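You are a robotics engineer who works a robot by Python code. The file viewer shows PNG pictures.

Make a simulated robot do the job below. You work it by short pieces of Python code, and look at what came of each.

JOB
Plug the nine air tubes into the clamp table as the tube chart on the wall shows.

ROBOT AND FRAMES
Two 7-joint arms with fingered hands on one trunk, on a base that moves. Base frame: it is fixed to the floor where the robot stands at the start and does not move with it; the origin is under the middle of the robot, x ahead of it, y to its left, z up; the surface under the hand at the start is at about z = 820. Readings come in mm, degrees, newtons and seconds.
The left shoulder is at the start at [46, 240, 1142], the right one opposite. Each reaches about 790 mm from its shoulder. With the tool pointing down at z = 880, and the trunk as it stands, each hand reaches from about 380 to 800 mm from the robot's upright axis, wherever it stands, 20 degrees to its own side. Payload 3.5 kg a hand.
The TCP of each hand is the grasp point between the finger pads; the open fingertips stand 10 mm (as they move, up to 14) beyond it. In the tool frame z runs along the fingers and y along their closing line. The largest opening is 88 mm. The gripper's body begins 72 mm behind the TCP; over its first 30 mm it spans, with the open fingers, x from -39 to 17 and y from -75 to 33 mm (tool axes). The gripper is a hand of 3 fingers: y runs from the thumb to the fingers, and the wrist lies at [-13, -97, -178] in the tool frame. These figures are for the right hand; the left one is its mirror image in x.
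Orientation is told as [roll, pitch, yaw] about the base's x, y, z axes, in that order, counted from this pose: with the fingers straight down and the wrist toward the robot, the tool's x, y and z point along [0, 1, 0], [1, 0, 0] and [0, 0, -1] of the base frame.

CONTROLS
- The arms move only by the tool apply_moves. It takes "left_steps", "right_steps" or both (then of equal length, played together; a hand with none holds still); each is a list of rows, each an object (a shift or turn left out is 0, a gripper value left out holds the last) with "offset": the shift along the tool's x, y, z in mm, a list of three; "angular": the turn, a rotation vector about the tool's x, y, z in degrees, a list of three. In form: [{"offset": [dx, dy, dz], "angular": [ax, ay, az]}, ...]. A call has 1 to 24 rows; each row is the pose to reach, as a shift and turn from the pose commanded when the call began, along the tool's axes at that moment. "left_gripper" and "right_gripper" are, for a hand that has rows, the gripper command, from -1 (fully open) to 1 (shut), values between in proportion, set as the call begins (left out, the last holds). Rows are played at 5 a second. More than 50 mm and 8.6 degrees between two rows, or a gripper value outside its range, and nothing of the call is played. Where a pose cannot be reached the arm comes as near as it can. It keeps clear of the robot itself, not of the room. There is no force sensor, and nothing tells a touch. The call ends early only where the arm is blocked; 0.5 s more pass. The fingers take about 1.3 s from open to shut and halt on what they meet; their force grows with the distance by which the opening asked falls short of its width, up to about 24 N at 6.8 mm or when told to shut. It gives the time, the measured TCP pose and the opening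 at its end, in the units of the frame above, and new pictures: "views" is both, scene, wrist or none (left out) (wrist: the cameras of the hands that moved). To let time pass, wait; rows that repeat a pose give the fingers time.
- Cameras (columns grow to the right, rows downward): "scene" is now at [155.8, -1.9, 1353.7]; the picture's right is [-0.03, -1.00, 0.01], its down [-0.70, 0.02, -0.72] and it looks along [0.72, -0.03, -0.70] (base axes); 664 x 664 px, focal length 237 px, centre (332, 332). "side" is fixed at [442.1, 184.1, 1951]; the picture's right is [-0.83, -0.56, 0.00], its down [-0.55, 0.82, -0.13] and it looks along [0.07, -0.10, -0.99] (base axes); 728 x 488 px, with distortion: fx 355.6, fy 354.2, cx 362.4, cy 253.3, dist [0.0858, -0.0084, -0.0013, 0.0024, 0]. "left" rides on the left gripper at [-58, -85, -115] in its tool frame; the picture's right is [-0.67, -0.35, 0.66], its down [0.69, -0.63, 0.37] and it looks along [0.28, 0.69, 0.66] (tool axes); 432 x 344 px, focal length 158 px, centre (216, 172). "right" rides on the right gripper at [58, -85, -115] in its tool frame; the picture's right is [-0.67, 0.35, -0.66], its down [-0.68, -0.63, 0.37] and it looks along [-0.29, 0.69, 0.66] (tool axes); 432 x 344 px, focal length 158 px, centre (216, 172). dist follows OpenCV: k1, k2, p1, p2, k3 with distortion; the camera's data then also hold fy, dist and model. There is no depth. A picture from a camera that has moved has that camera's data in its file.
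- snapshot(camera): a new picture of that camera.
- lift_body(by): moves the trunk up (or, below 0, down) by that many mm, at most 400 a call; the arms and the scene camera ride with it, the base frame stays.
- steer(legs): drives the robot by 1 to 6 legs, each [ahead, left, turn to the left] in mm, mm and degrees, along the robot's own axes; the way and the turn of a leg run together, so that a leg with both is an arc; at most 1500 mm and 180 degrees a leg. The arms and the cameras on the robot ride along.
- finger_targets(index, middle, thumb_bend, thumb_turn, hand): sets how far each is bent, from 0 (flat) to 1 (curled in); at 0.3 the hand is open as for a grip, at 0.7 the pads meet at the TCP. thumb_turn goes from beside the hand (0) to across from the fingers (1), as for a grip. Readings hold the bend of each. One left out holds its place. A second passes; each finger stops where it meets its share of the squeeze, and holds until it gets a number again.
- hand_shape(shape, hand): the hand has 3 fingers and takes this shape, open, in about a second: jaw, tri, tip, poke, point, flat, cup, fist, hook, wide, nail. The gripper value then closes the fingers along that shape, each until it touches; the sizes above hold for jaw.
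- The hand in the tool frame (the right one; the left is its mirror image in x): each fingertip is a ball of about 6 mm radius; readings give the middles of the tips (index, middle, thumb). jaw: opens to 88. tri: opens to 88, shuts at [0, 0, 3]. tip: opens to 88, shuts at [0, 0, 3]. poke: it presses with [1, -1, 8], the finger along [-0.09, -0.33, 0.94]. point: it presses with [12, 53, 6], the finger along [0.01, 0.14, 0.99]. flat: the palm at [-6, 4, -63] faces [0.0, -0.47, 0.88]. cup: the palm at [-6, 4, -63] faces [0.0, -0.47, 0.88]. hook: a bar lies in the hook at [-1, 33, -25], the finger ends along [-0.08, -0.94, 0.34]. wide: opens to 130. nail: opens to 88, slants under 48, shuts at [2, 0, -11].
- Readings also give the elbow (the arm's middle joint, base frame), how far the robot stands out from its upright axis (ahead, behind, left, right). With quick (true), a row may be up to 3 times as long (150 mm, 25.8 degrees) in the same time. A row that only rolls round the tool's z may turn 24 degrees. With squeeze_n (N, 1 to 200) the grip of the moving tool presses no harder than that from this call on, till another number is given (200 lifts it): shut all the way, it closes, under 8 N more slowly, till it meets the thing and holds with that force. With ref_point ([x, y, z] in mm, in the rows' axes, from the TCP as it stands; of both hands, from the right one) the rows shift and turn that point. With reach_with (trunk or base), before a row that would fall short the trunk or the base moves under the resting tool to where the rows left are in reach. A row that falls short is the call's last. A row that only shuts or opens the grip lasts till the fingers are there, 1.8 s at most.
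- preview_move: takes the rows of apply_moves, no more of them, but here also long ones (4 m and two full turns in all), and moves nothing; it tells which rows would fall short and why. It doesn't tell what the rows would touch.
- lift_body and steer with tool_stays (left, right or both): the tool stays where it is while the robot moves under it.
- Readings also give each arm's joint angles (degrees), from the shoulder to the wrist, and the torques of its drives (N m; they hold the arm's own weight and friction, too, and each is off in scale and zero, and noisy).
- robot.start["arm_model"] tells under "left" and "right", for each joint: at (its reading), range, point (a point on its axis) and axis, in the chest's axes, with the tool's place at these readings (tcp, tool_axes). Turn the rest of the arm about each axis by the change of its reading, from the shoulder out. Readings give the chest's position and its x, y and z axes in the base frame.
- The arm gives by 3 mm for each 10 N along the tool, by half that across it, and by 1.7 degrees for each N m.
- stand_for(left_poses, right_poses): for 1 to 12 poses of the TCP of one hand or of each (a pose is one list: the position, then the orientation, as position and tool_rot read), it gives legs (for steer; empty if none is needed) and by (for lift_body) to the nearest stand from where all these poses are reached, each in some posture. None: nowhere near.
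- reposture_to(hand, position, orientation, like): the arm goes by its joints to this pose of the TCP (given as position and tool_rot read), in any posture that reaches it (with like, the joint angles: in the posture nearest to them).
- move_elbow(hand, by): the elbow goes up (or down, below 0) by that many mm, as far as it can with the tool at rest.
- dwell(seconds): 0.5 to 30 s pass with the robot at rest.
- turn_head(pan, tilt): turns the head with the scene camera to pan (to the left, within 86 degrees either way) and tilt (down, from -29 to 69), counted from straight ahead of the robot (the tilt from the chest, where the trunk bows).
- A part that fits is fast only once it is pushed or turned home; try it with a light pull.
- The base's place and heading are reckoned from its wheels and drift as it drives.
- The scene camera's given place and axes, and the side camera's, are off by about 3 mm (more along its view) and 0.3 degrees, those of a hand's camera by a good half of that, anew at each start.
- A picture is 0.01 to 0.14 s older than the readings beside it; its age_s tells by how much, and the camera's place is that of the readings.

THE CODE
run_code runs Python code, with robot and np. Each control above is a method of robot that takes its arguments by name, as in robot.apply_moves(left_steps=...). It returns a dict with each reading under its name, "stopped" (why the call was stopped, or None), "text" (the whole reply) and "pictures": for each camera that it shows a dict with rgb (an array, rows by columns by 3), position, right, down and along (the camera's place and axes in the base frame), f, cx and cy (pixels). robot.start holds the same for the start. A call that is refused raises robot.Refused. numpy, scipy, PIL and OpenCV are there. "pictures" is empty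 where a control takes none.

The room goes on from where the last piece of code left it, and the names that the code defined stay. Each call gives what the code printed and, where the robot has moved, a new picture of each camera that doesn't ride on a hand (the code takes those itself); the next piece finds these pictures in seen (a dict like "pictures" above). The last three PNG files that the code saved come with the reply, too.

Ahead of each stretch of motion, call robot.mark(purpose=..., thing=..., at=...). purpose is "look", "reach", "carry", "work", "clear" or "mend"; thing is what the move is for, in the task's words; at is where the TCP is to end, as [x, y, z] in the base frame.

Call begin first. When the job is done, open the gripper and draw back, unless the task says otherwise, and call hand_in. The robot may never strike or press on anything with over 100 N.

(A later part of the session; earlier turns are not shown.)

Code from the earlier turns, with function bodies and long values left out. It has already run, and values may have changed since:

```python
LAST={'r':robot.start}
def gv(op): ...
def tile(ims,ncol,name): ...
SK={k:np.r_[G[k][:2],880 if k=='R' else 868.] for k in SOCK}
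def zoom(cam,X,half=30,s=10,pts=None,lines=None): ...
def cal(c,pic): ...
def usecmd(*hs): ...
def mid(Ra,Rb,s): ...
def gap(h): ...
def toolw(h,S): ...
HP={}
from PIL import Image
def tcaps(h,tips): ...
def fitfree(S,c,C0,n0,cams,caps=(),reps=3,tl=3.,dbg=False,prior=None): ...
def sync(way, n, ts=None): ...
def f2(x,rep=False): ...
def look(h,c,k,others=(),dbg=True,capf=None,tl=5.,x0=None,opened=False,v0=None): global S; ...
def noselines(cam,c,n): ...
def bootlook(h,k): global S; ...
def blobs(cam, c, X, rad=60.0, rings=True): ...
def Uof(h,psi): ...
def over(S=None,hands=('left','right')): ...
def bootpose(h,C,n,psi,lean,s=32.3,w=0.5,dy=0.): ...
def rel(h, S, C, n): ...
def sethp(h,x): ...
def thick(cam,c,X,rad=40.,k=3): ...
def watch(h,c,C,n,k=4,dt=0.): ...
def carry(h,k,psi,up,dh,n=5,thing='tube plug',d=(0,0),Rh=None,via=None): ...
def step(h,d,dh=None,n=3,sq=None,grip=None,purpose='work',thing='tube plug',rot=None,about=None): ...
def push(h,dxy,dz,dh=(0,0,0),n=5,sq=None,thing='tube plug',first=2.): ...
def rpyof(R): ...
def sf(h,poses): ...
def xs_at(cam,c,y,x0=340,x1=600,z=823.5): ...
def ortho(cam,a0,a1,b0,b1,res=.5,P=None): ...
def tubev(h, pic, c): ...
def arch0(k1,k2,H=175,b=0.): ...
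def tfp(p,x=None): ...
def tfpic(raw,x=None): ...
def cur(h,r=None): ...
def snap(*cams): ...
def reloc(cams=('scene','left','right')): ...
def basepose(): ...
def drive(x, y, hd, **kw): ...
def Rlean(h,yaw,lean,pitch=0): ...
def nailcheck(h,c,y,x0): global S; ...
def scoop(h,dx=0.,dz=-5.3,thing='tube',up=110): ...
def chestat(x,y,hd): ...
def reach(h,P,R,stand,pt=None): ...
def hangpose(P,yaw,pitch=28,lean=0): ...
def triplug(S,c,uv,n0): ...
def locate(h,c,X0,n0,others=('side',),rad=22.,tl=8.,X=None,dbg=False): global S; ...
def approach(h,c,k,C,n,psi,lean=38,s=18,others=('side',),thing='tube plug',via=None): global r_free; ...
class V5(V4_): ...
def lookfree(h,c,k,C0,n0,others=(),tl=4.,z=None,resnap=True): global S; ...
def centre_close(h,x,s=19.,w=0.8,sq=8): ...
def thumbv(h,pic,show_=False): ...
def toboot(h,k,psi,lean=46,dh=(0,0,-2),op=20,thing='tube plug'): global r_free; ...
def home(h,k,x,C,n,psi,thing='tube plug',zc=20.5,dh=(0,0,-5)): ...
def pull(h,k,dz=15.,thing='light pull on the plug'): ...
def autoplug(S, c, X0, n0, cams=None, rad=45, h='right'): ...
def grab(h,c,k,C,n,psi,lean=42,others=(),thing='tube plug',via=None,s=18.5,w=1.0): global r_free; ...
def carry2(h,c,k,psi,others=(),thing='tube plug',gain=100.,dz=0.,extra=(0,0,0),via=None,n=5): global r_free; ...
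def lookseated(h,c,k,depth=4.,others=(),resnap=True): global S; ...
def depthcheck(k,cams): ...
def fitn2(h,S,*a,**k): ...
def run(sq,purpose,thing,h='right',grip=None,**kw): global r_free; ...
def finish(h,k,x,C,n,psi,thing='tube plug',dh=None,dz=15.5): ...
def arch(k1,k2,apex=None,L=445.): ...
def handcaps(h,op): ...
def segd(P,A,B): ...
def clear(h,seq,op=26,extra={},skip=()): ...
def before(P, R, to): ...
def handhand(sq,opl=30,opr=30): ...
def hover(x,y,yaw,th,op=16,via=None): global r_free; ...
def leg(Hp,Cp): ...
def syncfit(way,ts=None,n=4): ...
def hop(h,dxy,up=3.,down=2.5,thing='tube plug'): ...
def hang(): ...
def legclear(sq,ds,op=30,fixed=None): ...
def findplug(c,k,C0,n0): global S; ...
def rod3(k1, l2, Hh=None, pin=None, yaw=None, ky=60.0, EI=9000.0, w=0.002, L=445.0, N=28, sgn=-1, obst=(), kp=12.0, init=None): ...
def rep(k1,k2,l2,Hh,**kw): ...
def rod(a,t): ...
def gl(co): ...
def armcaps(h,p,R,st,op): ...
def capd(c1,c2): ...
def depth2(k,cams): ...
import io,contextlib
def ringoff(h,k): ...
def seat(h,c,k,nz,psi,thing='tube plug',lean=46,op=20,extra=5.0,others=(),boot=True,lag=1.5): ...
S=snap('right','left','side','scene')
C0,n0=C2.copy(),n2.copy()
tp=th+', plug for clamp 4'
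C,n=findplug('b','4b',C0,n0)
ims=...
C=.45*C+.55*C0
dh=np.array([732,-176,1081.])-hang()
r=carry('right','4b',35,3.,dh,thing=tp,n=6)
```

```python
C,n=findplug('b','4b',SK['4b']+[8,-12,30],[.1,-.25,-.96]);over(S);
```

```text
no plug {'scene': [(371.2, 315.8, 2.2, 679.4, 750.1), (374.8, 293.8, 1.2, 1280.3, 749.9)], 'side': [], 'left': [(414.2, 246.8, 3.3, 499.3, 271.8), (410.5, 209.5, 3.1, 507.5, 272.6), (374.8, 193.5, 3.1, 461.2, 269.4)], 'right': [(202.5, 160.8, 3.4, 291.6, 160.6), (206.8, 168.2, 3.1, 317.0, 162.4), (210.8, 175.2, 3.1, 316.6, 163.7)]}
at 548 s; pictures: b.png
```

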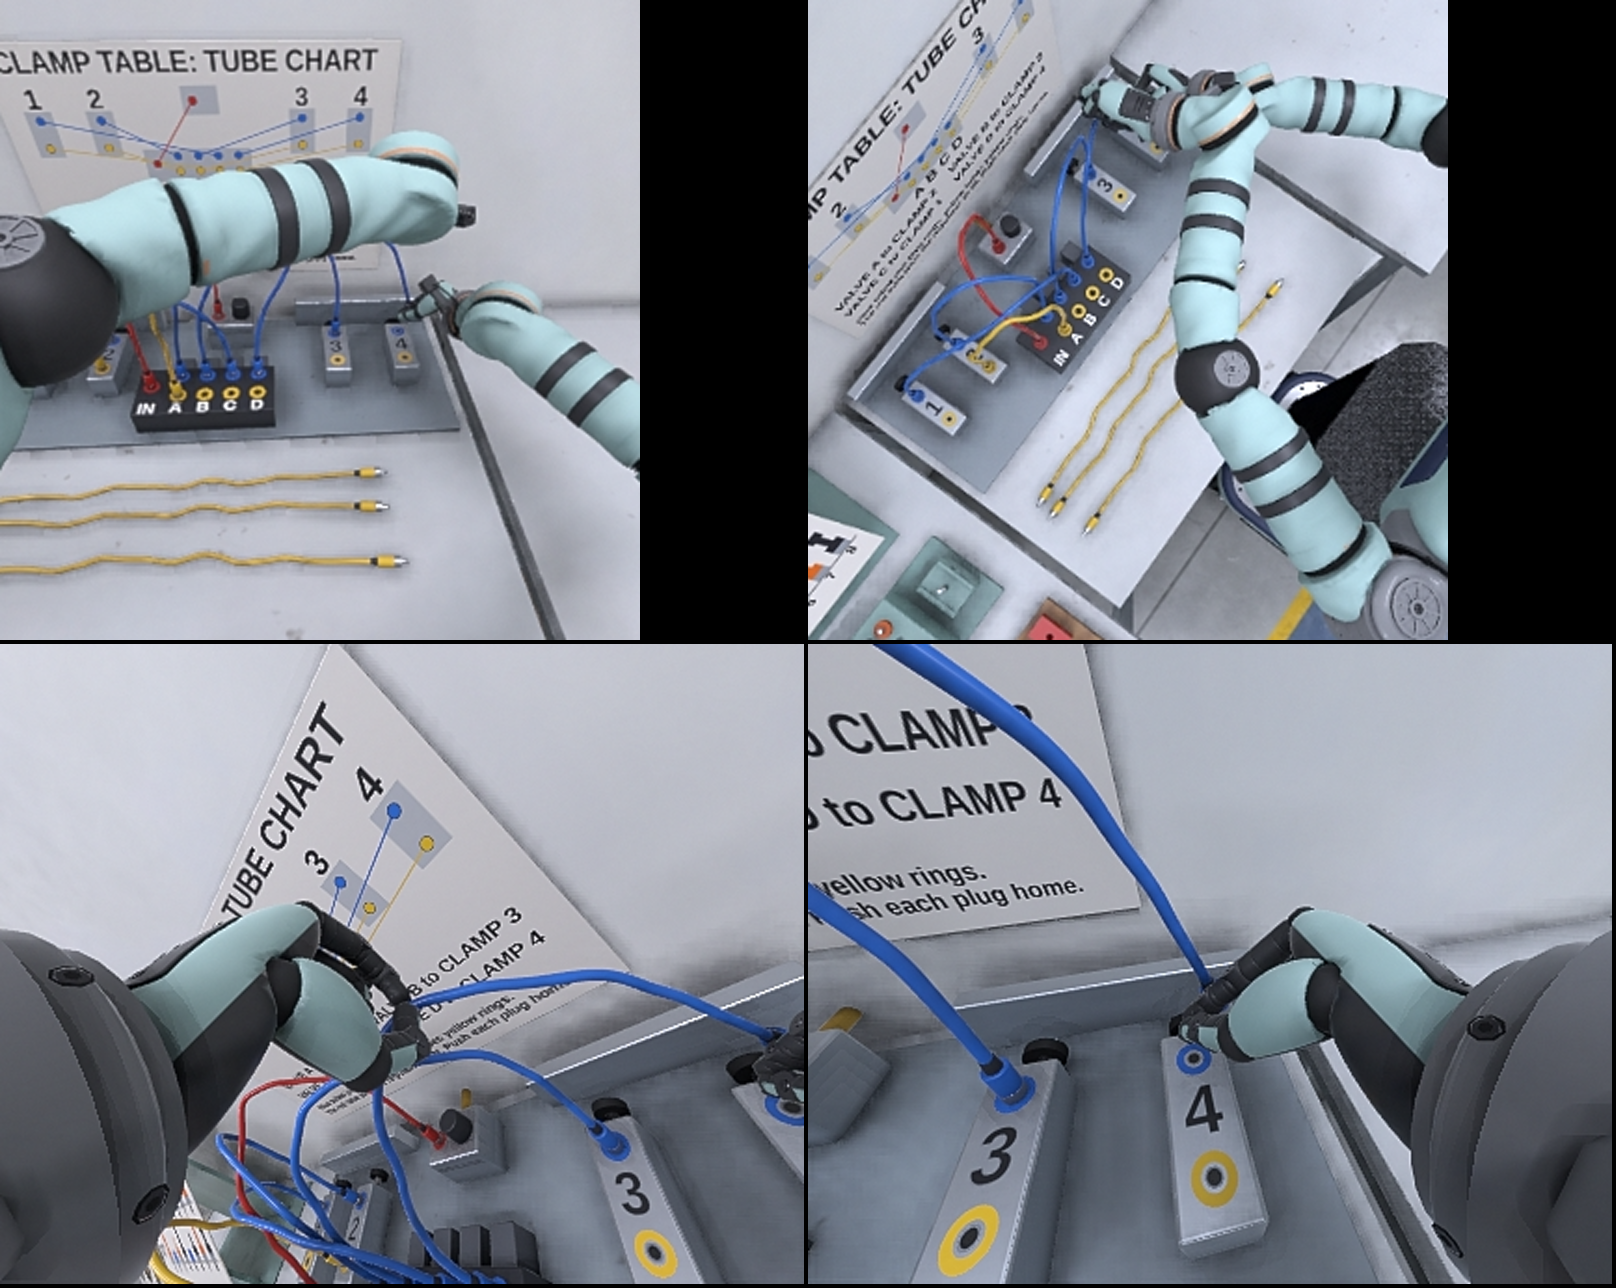

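```python
usecmd('left','right');pR,RR=cur('right');H=hang();H1=np.array([725,-169,1087.]);C0=H1+[31,-108,-182];n0=np.array([.09,-.25,-.96])
pg,Rg,W=bootpose('right',C0,n0,35,42,s=18,w=30)
sq=sync({'left':[hangpose(H+[0,1,2],14),hangpose(H1,14)],'right':[(pR+[-24,-6,3],mid(RR,Rg,.4)),(pg,Rg)]},5)
r=run(sq,'mend',tp,grip={'right':gv(32)})
```

```text
t 549.3 stopped None chest [64.9, -81.5, 1141.9]
left [730.2, -164.6, 1078.6] [0.0, -28.2, 14.4] open 0.9 tips [[-3.5, 8.4, -10.4], [7.2, -2.4, -48.4], [-1.3, -6.0, -10.8]] elb [421.1, 58.7, 1205.0] q [110.1, 15.0, -84.5, 57.2, 68.7, -96.4, 120.0]
right [737.0, -301.2, 911.7] [38.9, -12.6, -34.6] open 32.6 tips [[0.2, 22.5, 3.1], [-6.7, -2.7, -39.8], [-0.3, -23.3, 1.5]] elb [316.5, -474.3, 995.9] q [54.0, 40.2, -38.3, 83.3, 31.7, -58.2, 108.1]
left gap 14.6
at 550 s; pictures: scene, side
```

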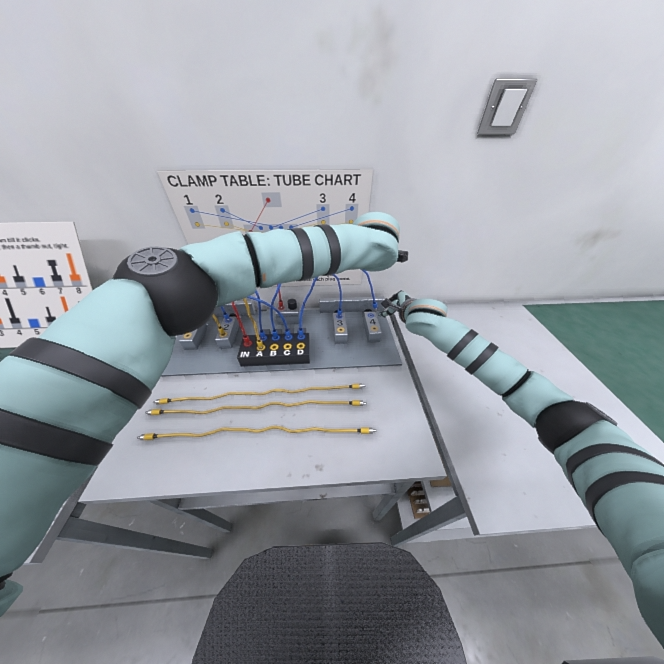

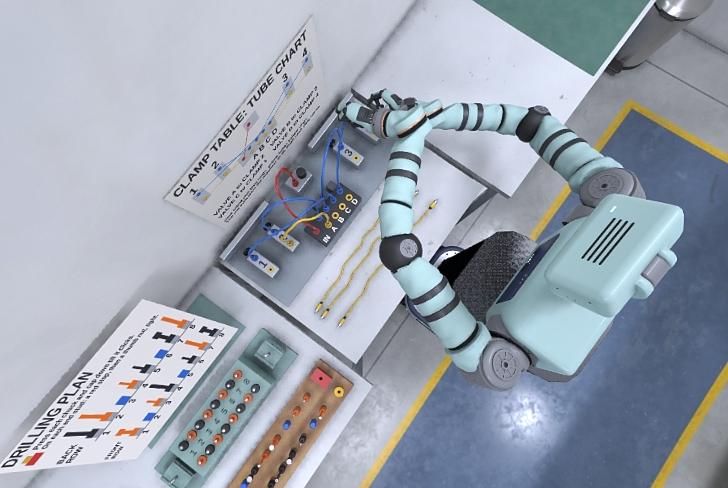

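```python
C,n=findplug('b','4b',C0,n0)
```

```text
tri [ 754.3 -279.7  912.3] [2.5 1.1 2.4] ['scene', 'left', 'right']
centre [ 757.92 -279.09  910.35] dir [ 0.15 -0.26 -0.95] nose [ 761.99 -286.39  884.05] sd [0.15 0.03 0.14 0.08 0.19] rms 0.047 ['scene', 'right']
plug - socket [-3.  -7.1 41.6] from hanger [  33.4 -110.3 -177.6]
w,y,s,lean,yaw [28.6  3.5 14.7 43.4  3.2]
at 550 s; pictures: a.png
```

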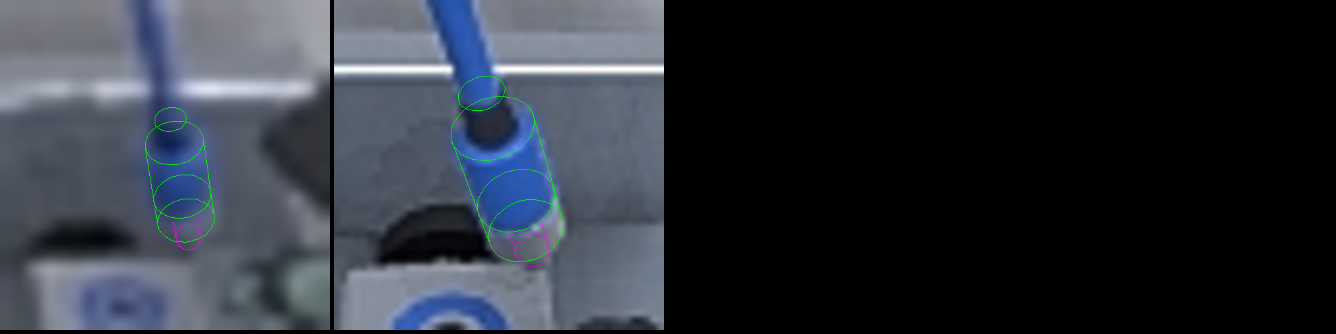

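```python
o_=np.array(cal('right',S['right'])['position']);C=o_+(C-o_)*(907.9-o_[2])/(C[2]-o_[2]);n=np.array([.11,-.26,-.96]);n/=np.linalg.norm(n)
C2,n2,x=grab('right','b','4b',C,n,35,lean=42,others=(),thing=tp,w=-.9,s=18.)
```

```text
elbow [332.1, -446.8, 997.0]
centre [ 758.95 -278.59  907.88] dir [ 0.12 -0.26 -0.96] nose [ 762.18 -285.82  881.45] sd [0.07 0.03 0.04 0.08 0.23] rms 0.051 ['right']
nose-socket [  1.29 -13.86  12.7 ] top [-3.   -4.26 47.76] pinch [-0.02 -6.31 39.76] track [-0.41  0.31  0.05]
w,y,s,lean,yaw [-1.3 -1.5 17.8 41.7  0.4]
closed 552.4 8.9 21.1 [[0.3, 7.5, 3.4], [-6.7, -2.7, -39.8], [0.5, -13.6, 2.5]]
right rings ['4b'] chart 6 e [-0.55 -0.08  0.05  0.02 -0.07 -0.09] rms 0.04
track [-0.09  0.49 -0.12] rot err [ 0.37 -0.17  0.07] thumb v 213.57
right w,y,s,lean,yaw [-2.82 -3.23 16.16 41.69 -0.55] sd [0.06 0.05 0.12 0.22 0.27] rms 0.064 [] | nose [ 758.18 -284.62  882.44] tilt [  5.86 -14.46]
nose - socket [ -2.71 -12.66  13.69] top [-6.45 -3.42 48.91]
at 552 s; pictures: scene, side, a.png
```

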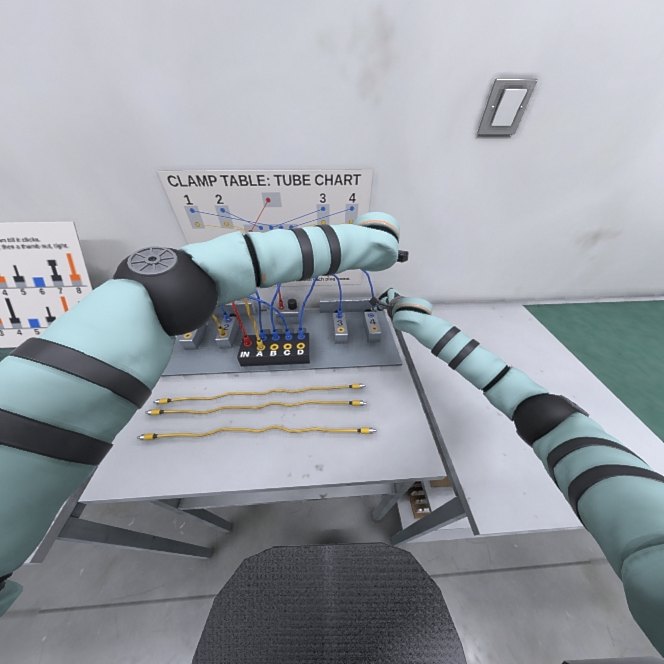

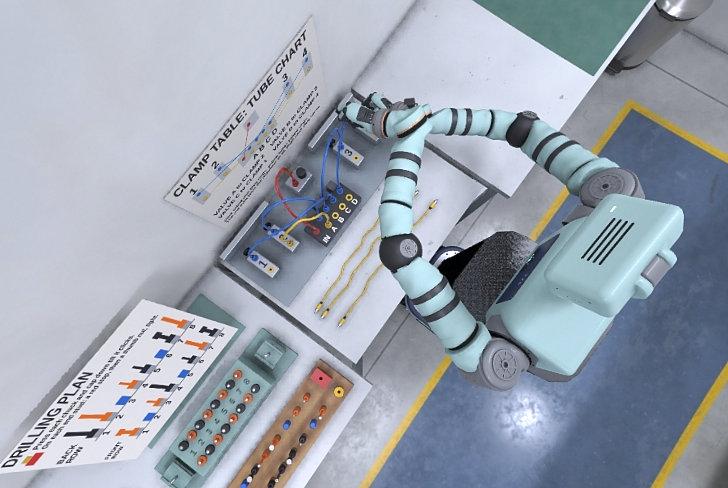

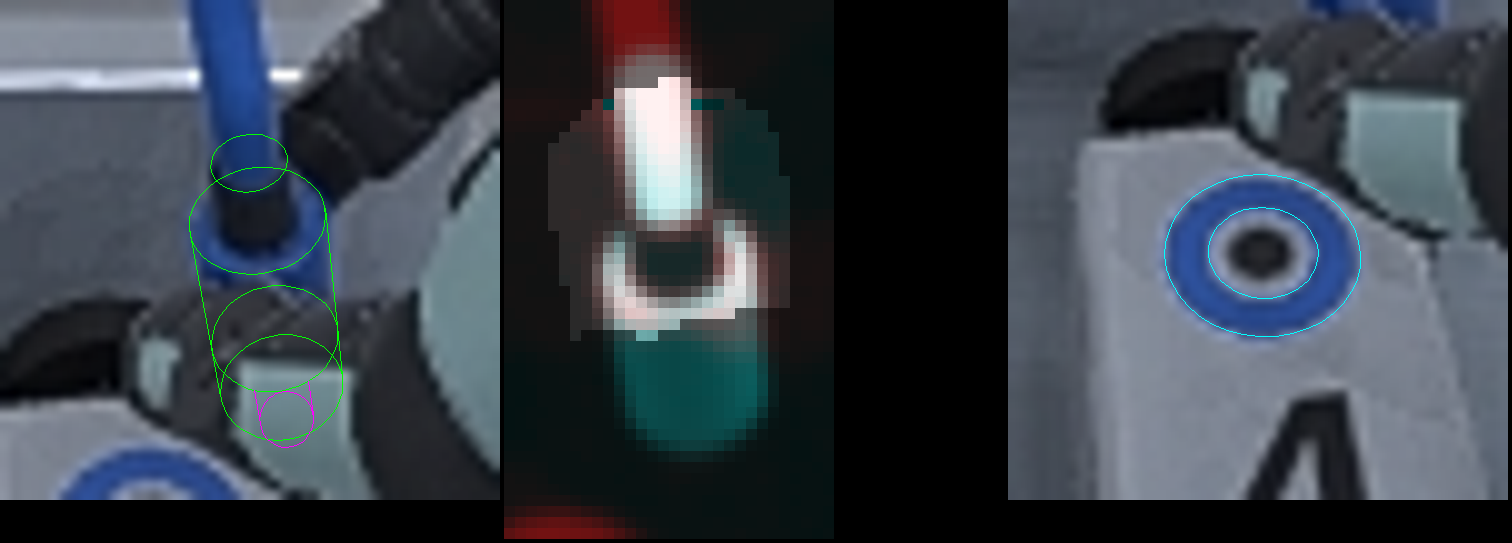

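```python
usecmd('left','right');dh=np.array([732,-177,1081.])-hang();print(dh)
r=carry('right','4b',35,3.,dh,thing=tp,n=5);r_free=r
nz=look('right','b','4b',others=('left',),x0=HP['right']['x'],tl=8.);ringoff('right','4b')
```

```text
[ 7. -8. -6.]
t 554.0 stopped None chest [65.4, -80.7, 1143.5]
left [737.8, -171.9, 1072.2] [0.0, -28.1, 14.4] open 0.9 tips [[-3.5, 8.4, -10.4], [7.2, -2.4, -48.4], [-1.3, -6.0, -10.8]] elb [420.0, 45.3, 1202.9] q [109.8, 11.9, -84.6, 51.7, 67.4, -93.7, 117.6]
right [763.4, -273.5, 899.8] [48.6, -0.6, -34.5] open 9.1 tips [[0.3, 7.5, 3.4], [-7.3, -2.4, -49.9], [-0.3, -12.5, 2.2]] elb [336.5, -448.7, 999.2] q [57.8, 35.2, -37.7, 70.1, 42.8, -47.4, 102.7]
gap 20.0
right rings [] chart 5 e [-0.06 -0.53  1.29  0.08 -0.   -0.01] rms 0.01
left rings [] chart 6 e [ 0.49  1.15  0.15  0.14 -0.04  0.02] rms 0.02
track [-0.65 -0.2   0.08] rot err [ 0.13 -0.28 -0.19] thumb v 213.0
right w,y,s,lean,yaw [-3.8  -2.47 16.44 37.08  0.74] sd [0.04 0.04 0.1  0.14 0.18] rms 0.062 ['left'] | nose [ 759.77 -275.68  871.99] tilt [-1.29 -4.39]
nose - socket [-1.12 -3.71  3.24] top [-0.3  -0.91 39.72]
ring 4b [None, None, None]
at 554 s; pictures: scene, side, a.png
```

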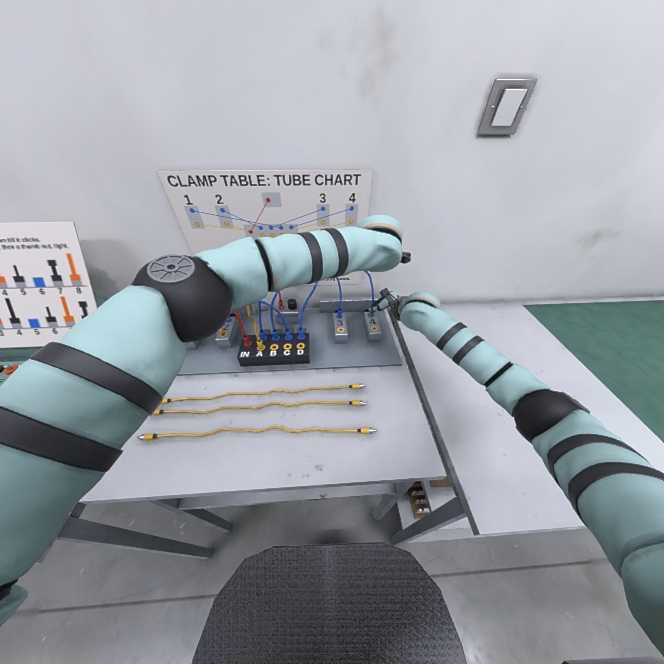

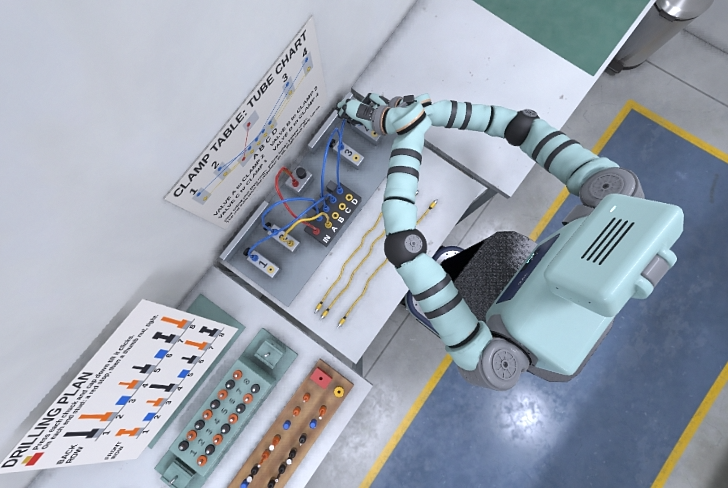

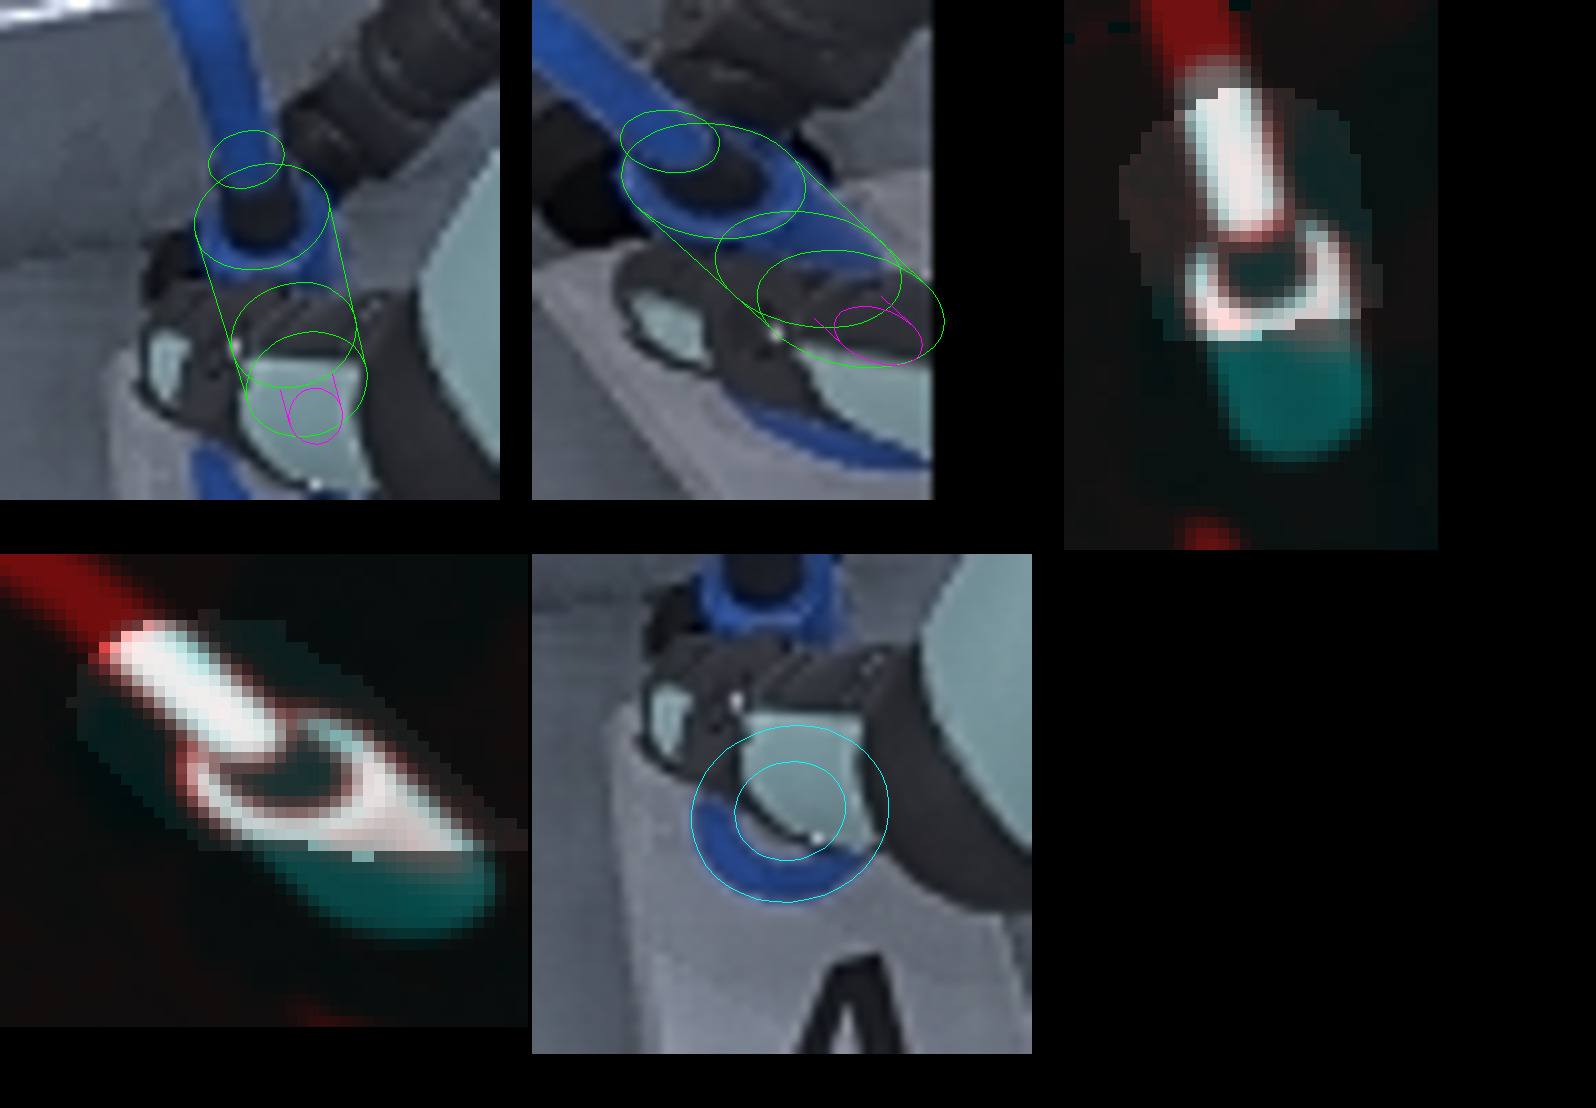

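```python
step('right',[1.0,2.8,-.7],[.5,0,-4],thing=tp,purpose='carry',n=2)
nz=look('right','b','4b',others=('left',),x0=HP['right']['x'],tl=8.);ringoff('right','4b')
```

```text
t 554.8 None pos [765.5, -271.2, 897.0] cmd [ 764.9 -270.7  899.6] F [ 1.5  0.8 -1.4] gap 20.0 [[0.3, 7.5, 3.4], [-7.3, -2.4, -49.9], [-0.3, -12.5, 2.2]]
right rings [] chart 6 e [ 0.29  0.82  0.63 -0.07 -0.01  0.  ] rms 0.04
left rings ['1y'] chart 7 e [ 0.76  0.29 -0.02  0.07 -0.04  0.07] rms 0.02
track [ 0.09  0.06 -0.36] rot err [ 0.09 -0.17 -0.2 ] thumb v 212.99
right w,y,s,lean,yaw [-3.97 -2.47 16.64 37.91 -1.09] sd [0.04 0.04 0.11 0.15 0.2 ] rms 0.065 ['left'] | nose [ 760.85 -271.98  870.58] tilt [-2.43 -2.7 ]
nose - socket [-0.04 -0.01  1.83] top [ 1.51  1.71 38.36]
ring 4b [None, None, None]
at 555 s; pictures: scene, side, a.png
```

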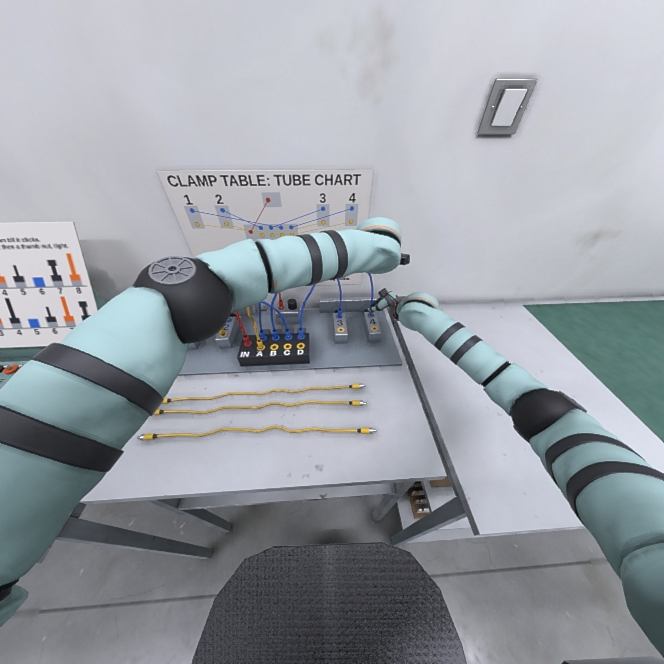

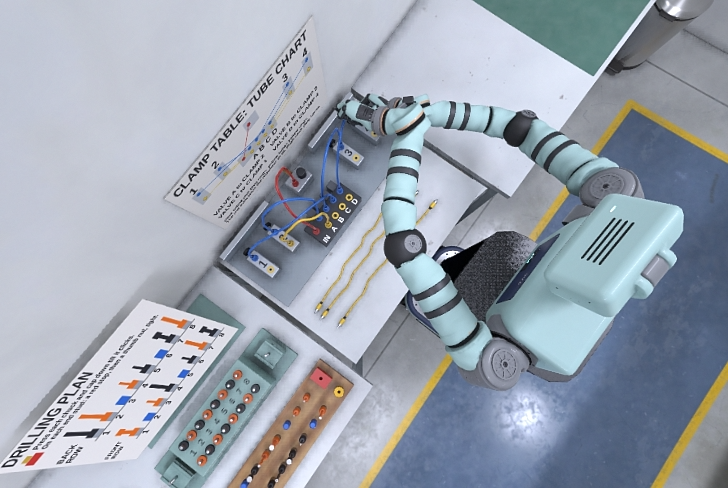

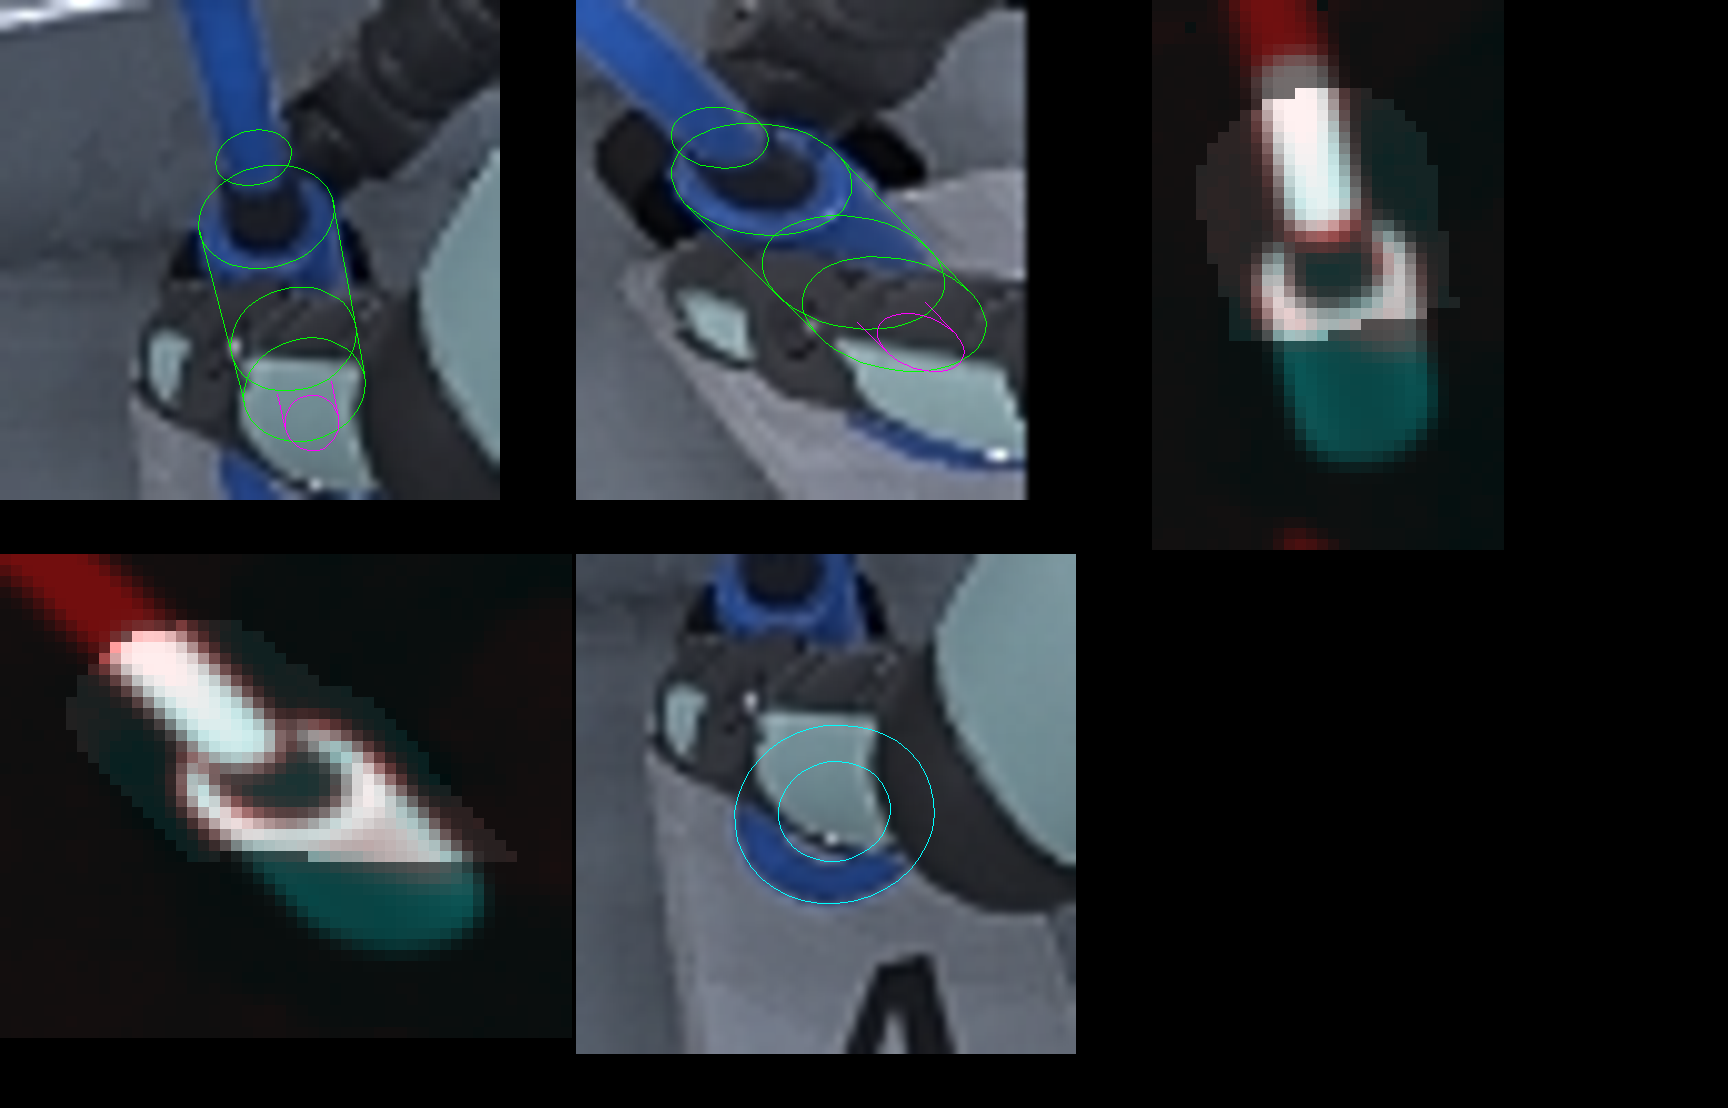

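```python
ok=seat('right','b','4b',nz,35,thing=tp,others=('left',),extra=5.3);print(ok)
```

```text
t 556.8 F [1.2 2.1 0.4] gap 12.2
right rings [] chart 6 e [ 0.04 -0.1   0.22  0.    0.02  0.05] rms 0.06
left rings ['1y'] chart 6 e [ 0.29  0.2  -1.18  0.03  0.03  0.07] rms 0.03
track [-0.56 -0.22  0.19] rot err [ 0.06 -0.19 -0.13] thumb v 209.99
no plug seen
nose - socket [-0.64 -0.3  -4.75] top [ 0.9   1.45 31.77]
True
at 558 s; pictures: scene, side, a.png
```

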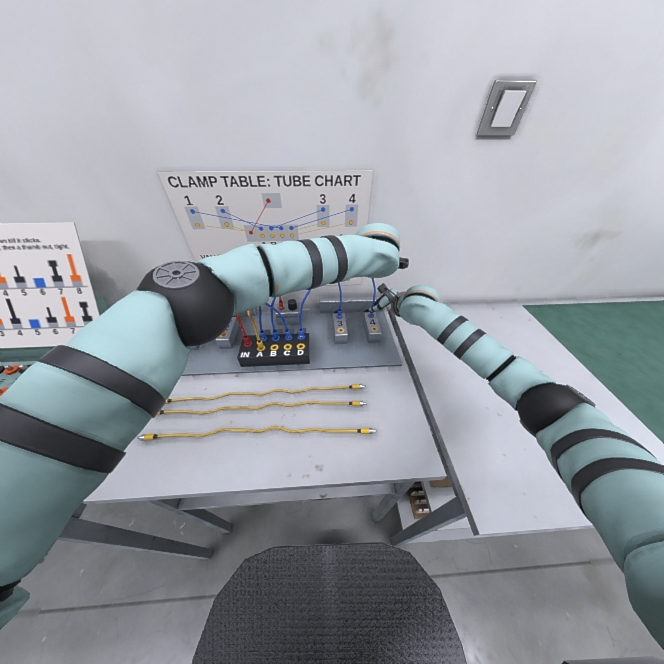

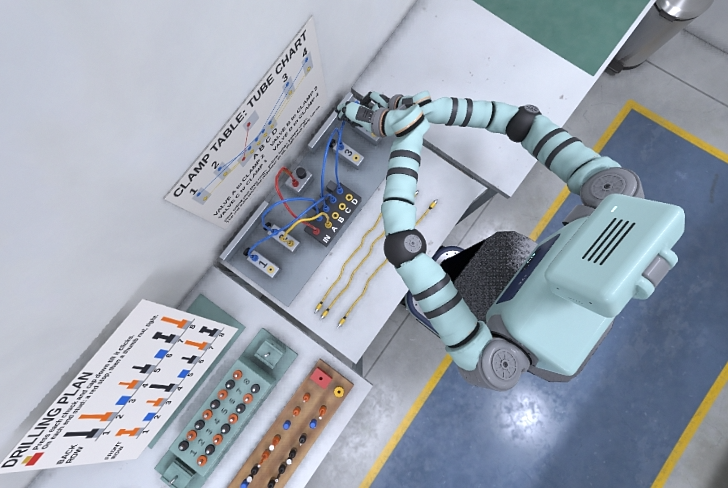

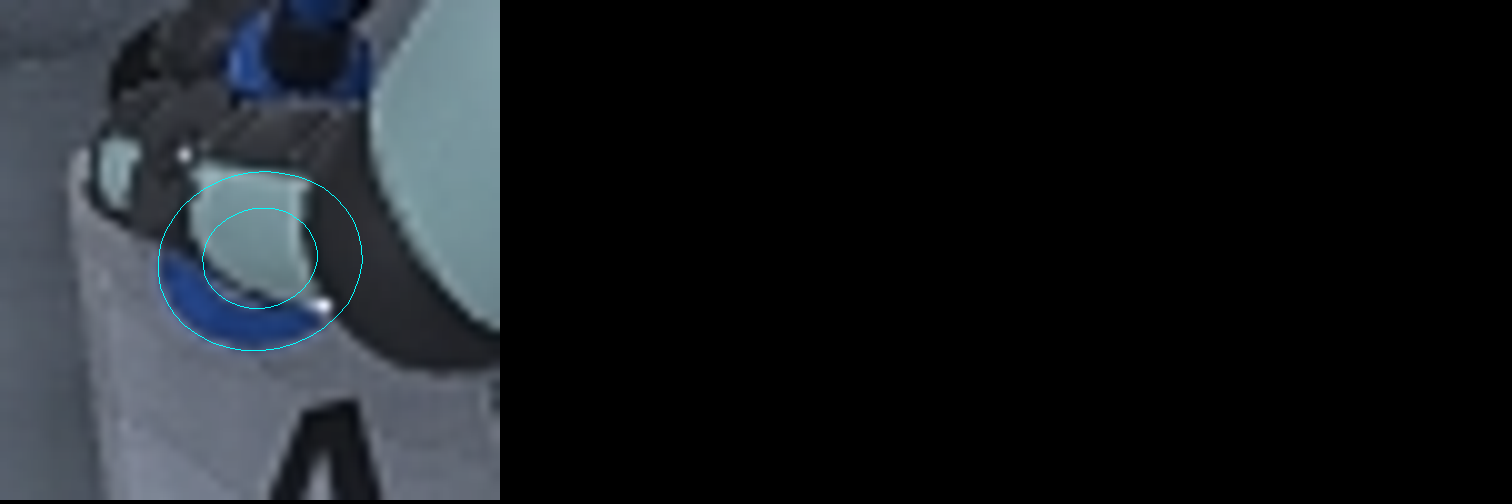

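```python
C,n,x=lookseated('right','b','4b',others=('left',));i0=np.array(Image.open('a.png'))
p,R=toolw('right',S);caps=[(p+R@A,p+R@B,rr) for A,B,rr in tcaps('right',LAST['r']['right_fingertips'])]
Cf,nf,ims=fitfree(S,'b',C,n,['right','left'],caps,dbg=True,tl=10,reps=4);print('free nose',Cf+27.6*nf-SK['4b'],nf)
tile(ims[:2]+[zoom(cal('left',S['left']),SK['4b']+[0,0,25],35,7)],3,'b.png')
```

```text
start tilt -1.5
centre [ 761.05 -272.84  893.08] dir [-0.01  0.02 -1.  ] nose [ 760.86 -272.19  865.49] sd [0.06 0.02 0.12 0.08 0.16] rms 0.072 ['right', 'left']
nose-socket [-0.  -0.2 -3.3] boot [ 0.3 -1.2 39.3] pinch [-1.9 -0.7 38.7] track [-1.5 -0.2 -0.3]
w,y,s,lean,yaw [ 0.8  2.  31.6 46.7 -1.4]
centre [ 757.06 -272.4   898.22] dir [-0.07  0.03 -1.  ] nose [ 755.07 -271.49  870.71] sd [0.1  0.03 0.13 0.1  0.3 ] rms 0.071 ['right', 'left']
free nose [-5.8  0.5  2. ] [-0.1  0.  -1. ]
at 558 s; pictures: a.png, b.png
```

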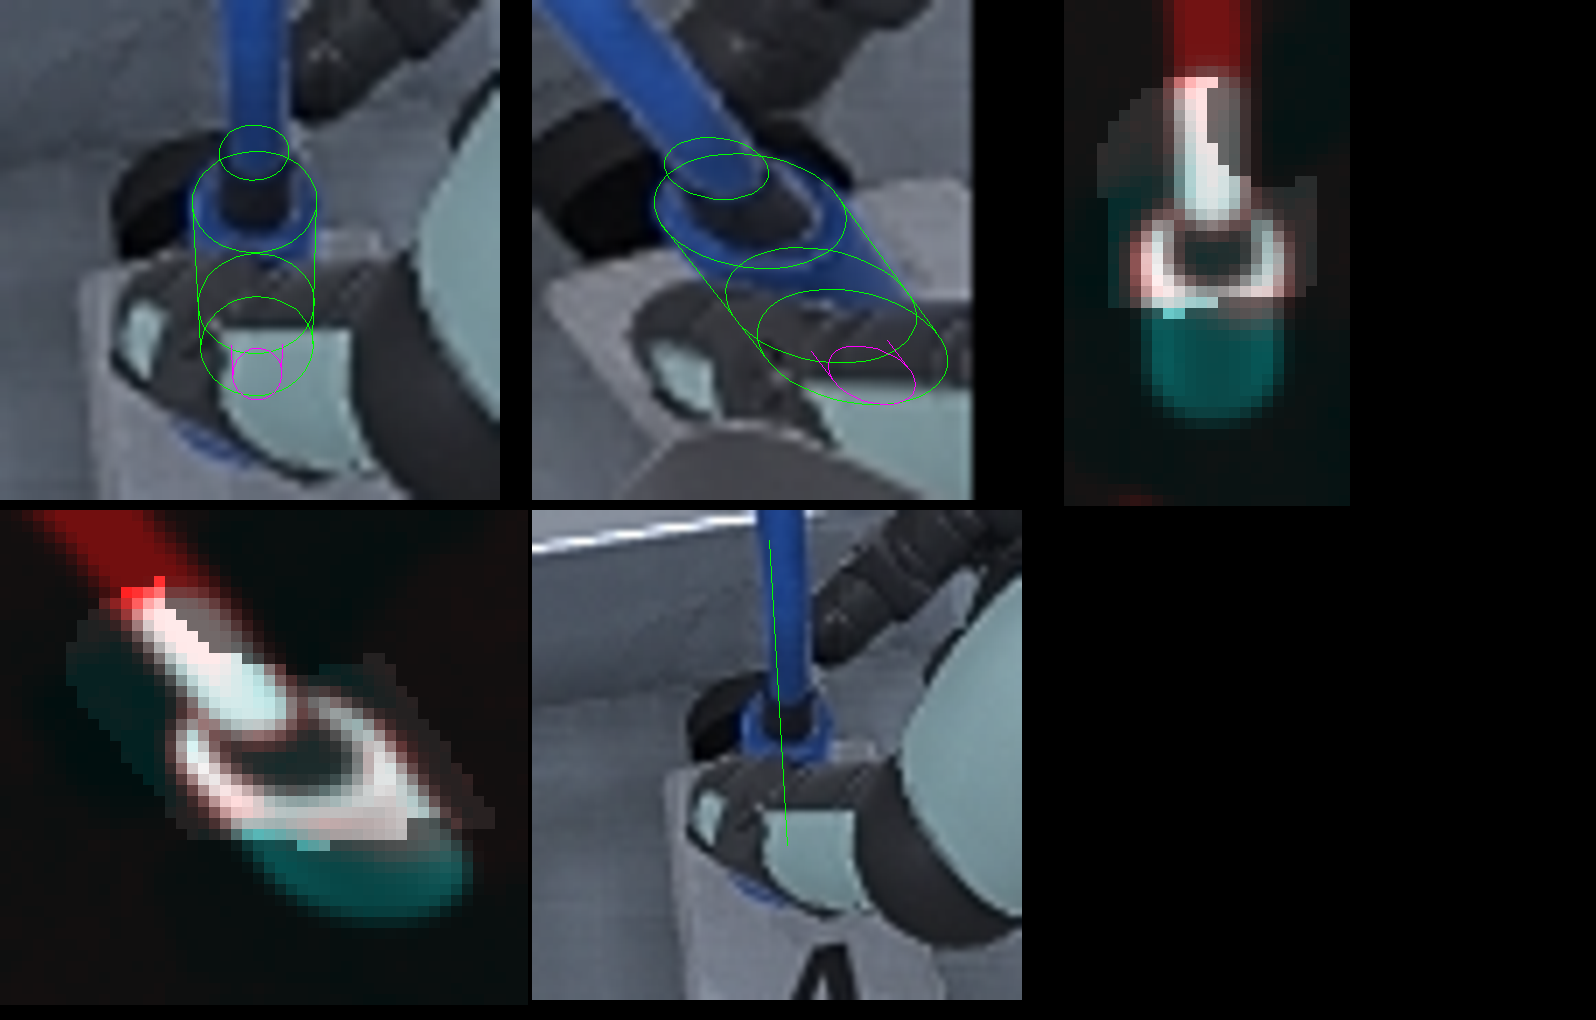

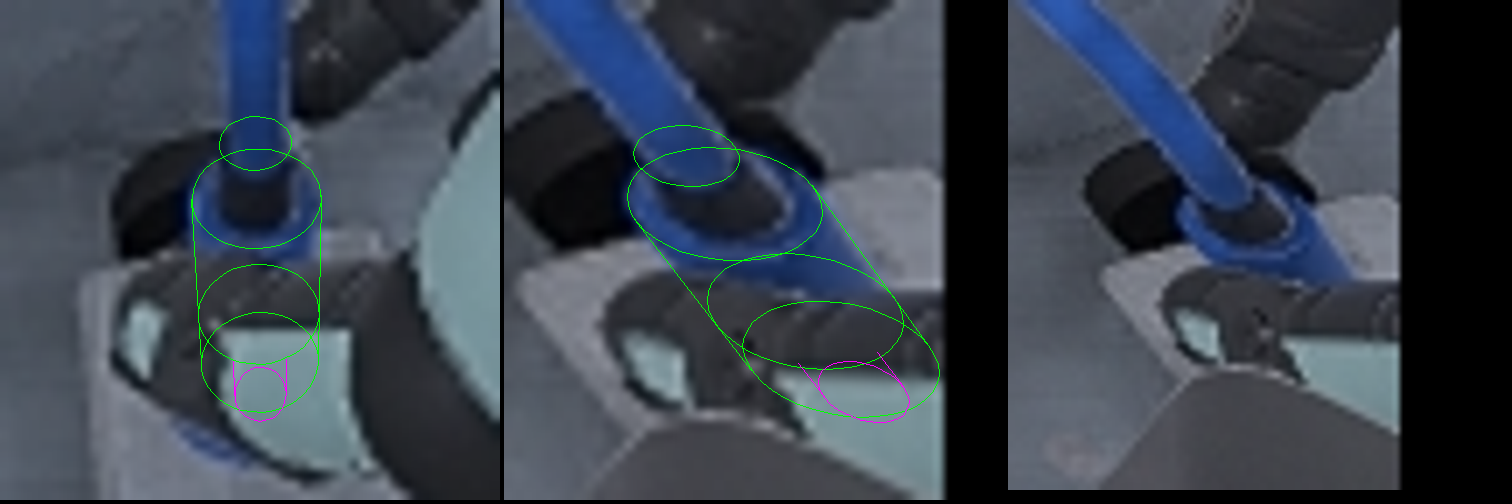

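```python
print(finish('right','4b',x,C,n,35,thing=tp),gap('left'))
```

```text
closed 559.8 3.5 15.9 [[1.0, 7.2, 3.3], [-6.8, -3.6, -43.2], [0.7, -8.7, 3.1]]
t 562.3 None pos [759.2, -272.8, 899.2] cmd [ 761.  -273.8  891.7] F [-2.2 -0.3 15.1] gap 16.5 [[3.9, 7.1, 3.4], [-6.7, -1.4, -48.3], [2.7, -9.4, 3.4]]
pinch [-1.  -0.3 28.6] thumb v 207.3 F [-2.4 -0.4 15. ] gap 16.5
t 563.7 None pos [761.7, -271.4, 905.5] cmd [ 760.8 -274.   907.2] F [-0.4  0.2 -1.9] gap 15.2 [[0.8, 6.0, 3.2], [-6.7, -1.4, -48.3], [-2.8, -8.8, 3.6]]
pinch [ 0.9  0.1 36. ] thumb v 209.6 F [-0.4  0.2 -2. ] gap 15.2
True 14.6
at 564 s; pictures: scene, side, a.png
```

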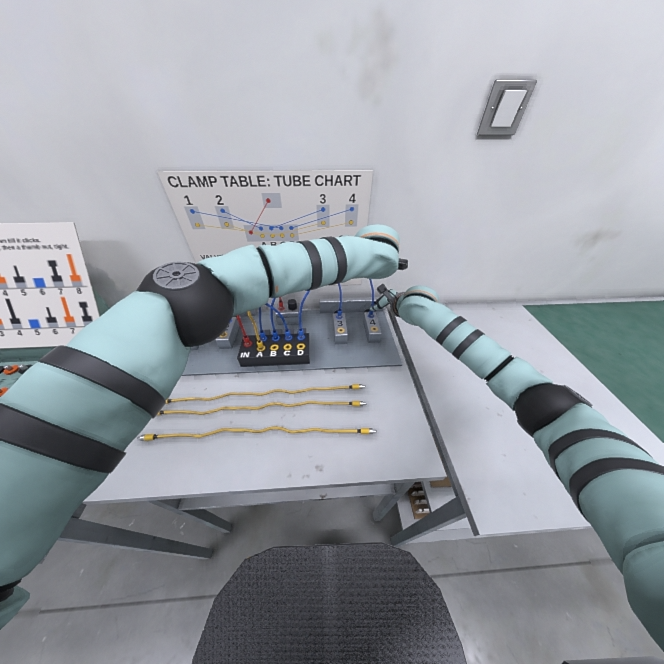

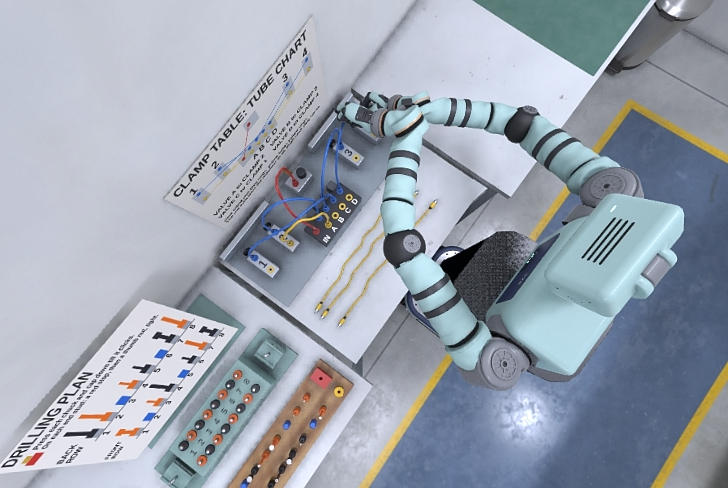

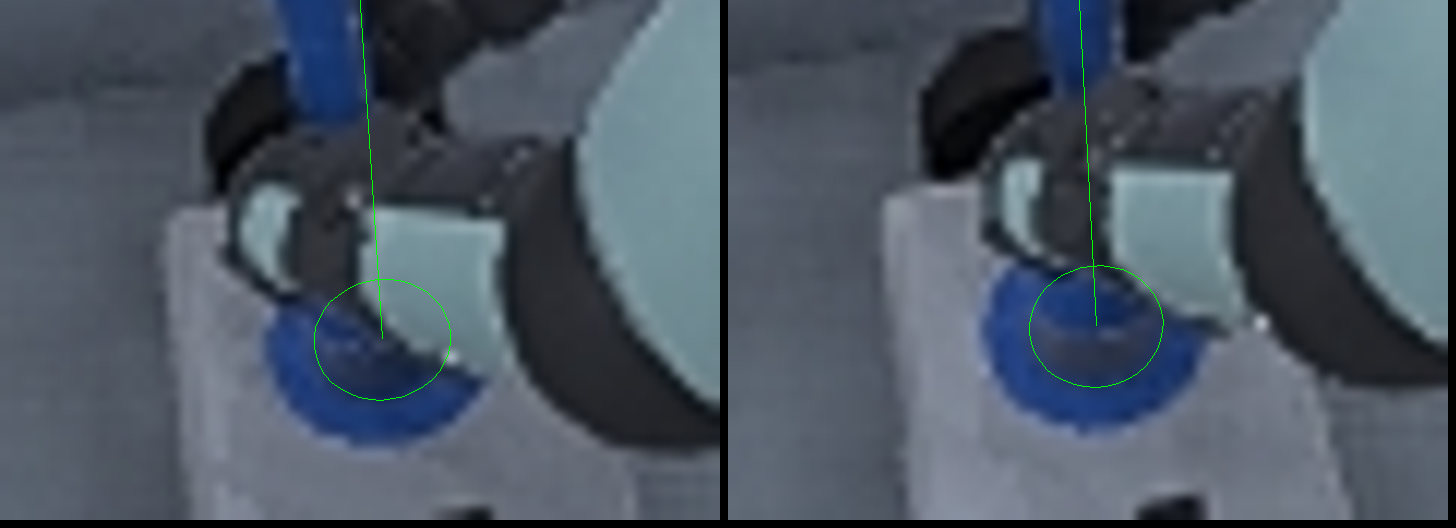

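```python
i1=np.array(Image.open('a.png'))[:,728:]
step('right',[0,0,3.2],n=2,thing='light pull on the '+tp);i2=bootlook('right','4b');tile([i1,i2[200:]],2,'a.png')
```

```text
t 565.2 None pos [760.7, -272.7, 909.9] cmd [ 760.8 -274.   910.4] F [-2.1 -0.1 -7.1] gap 16.6 [[0.8, 7.9, 4.3], [-7.0, -2.1, -47.7], [-3.0, -8.2, 2.7]]
pinch [ 0.6  0.4 39. ] thumb v 209.5 F [-1.8 -0.1 -7.1] gap 16.6
at 565 s; pictures: scene, side, a.png
```

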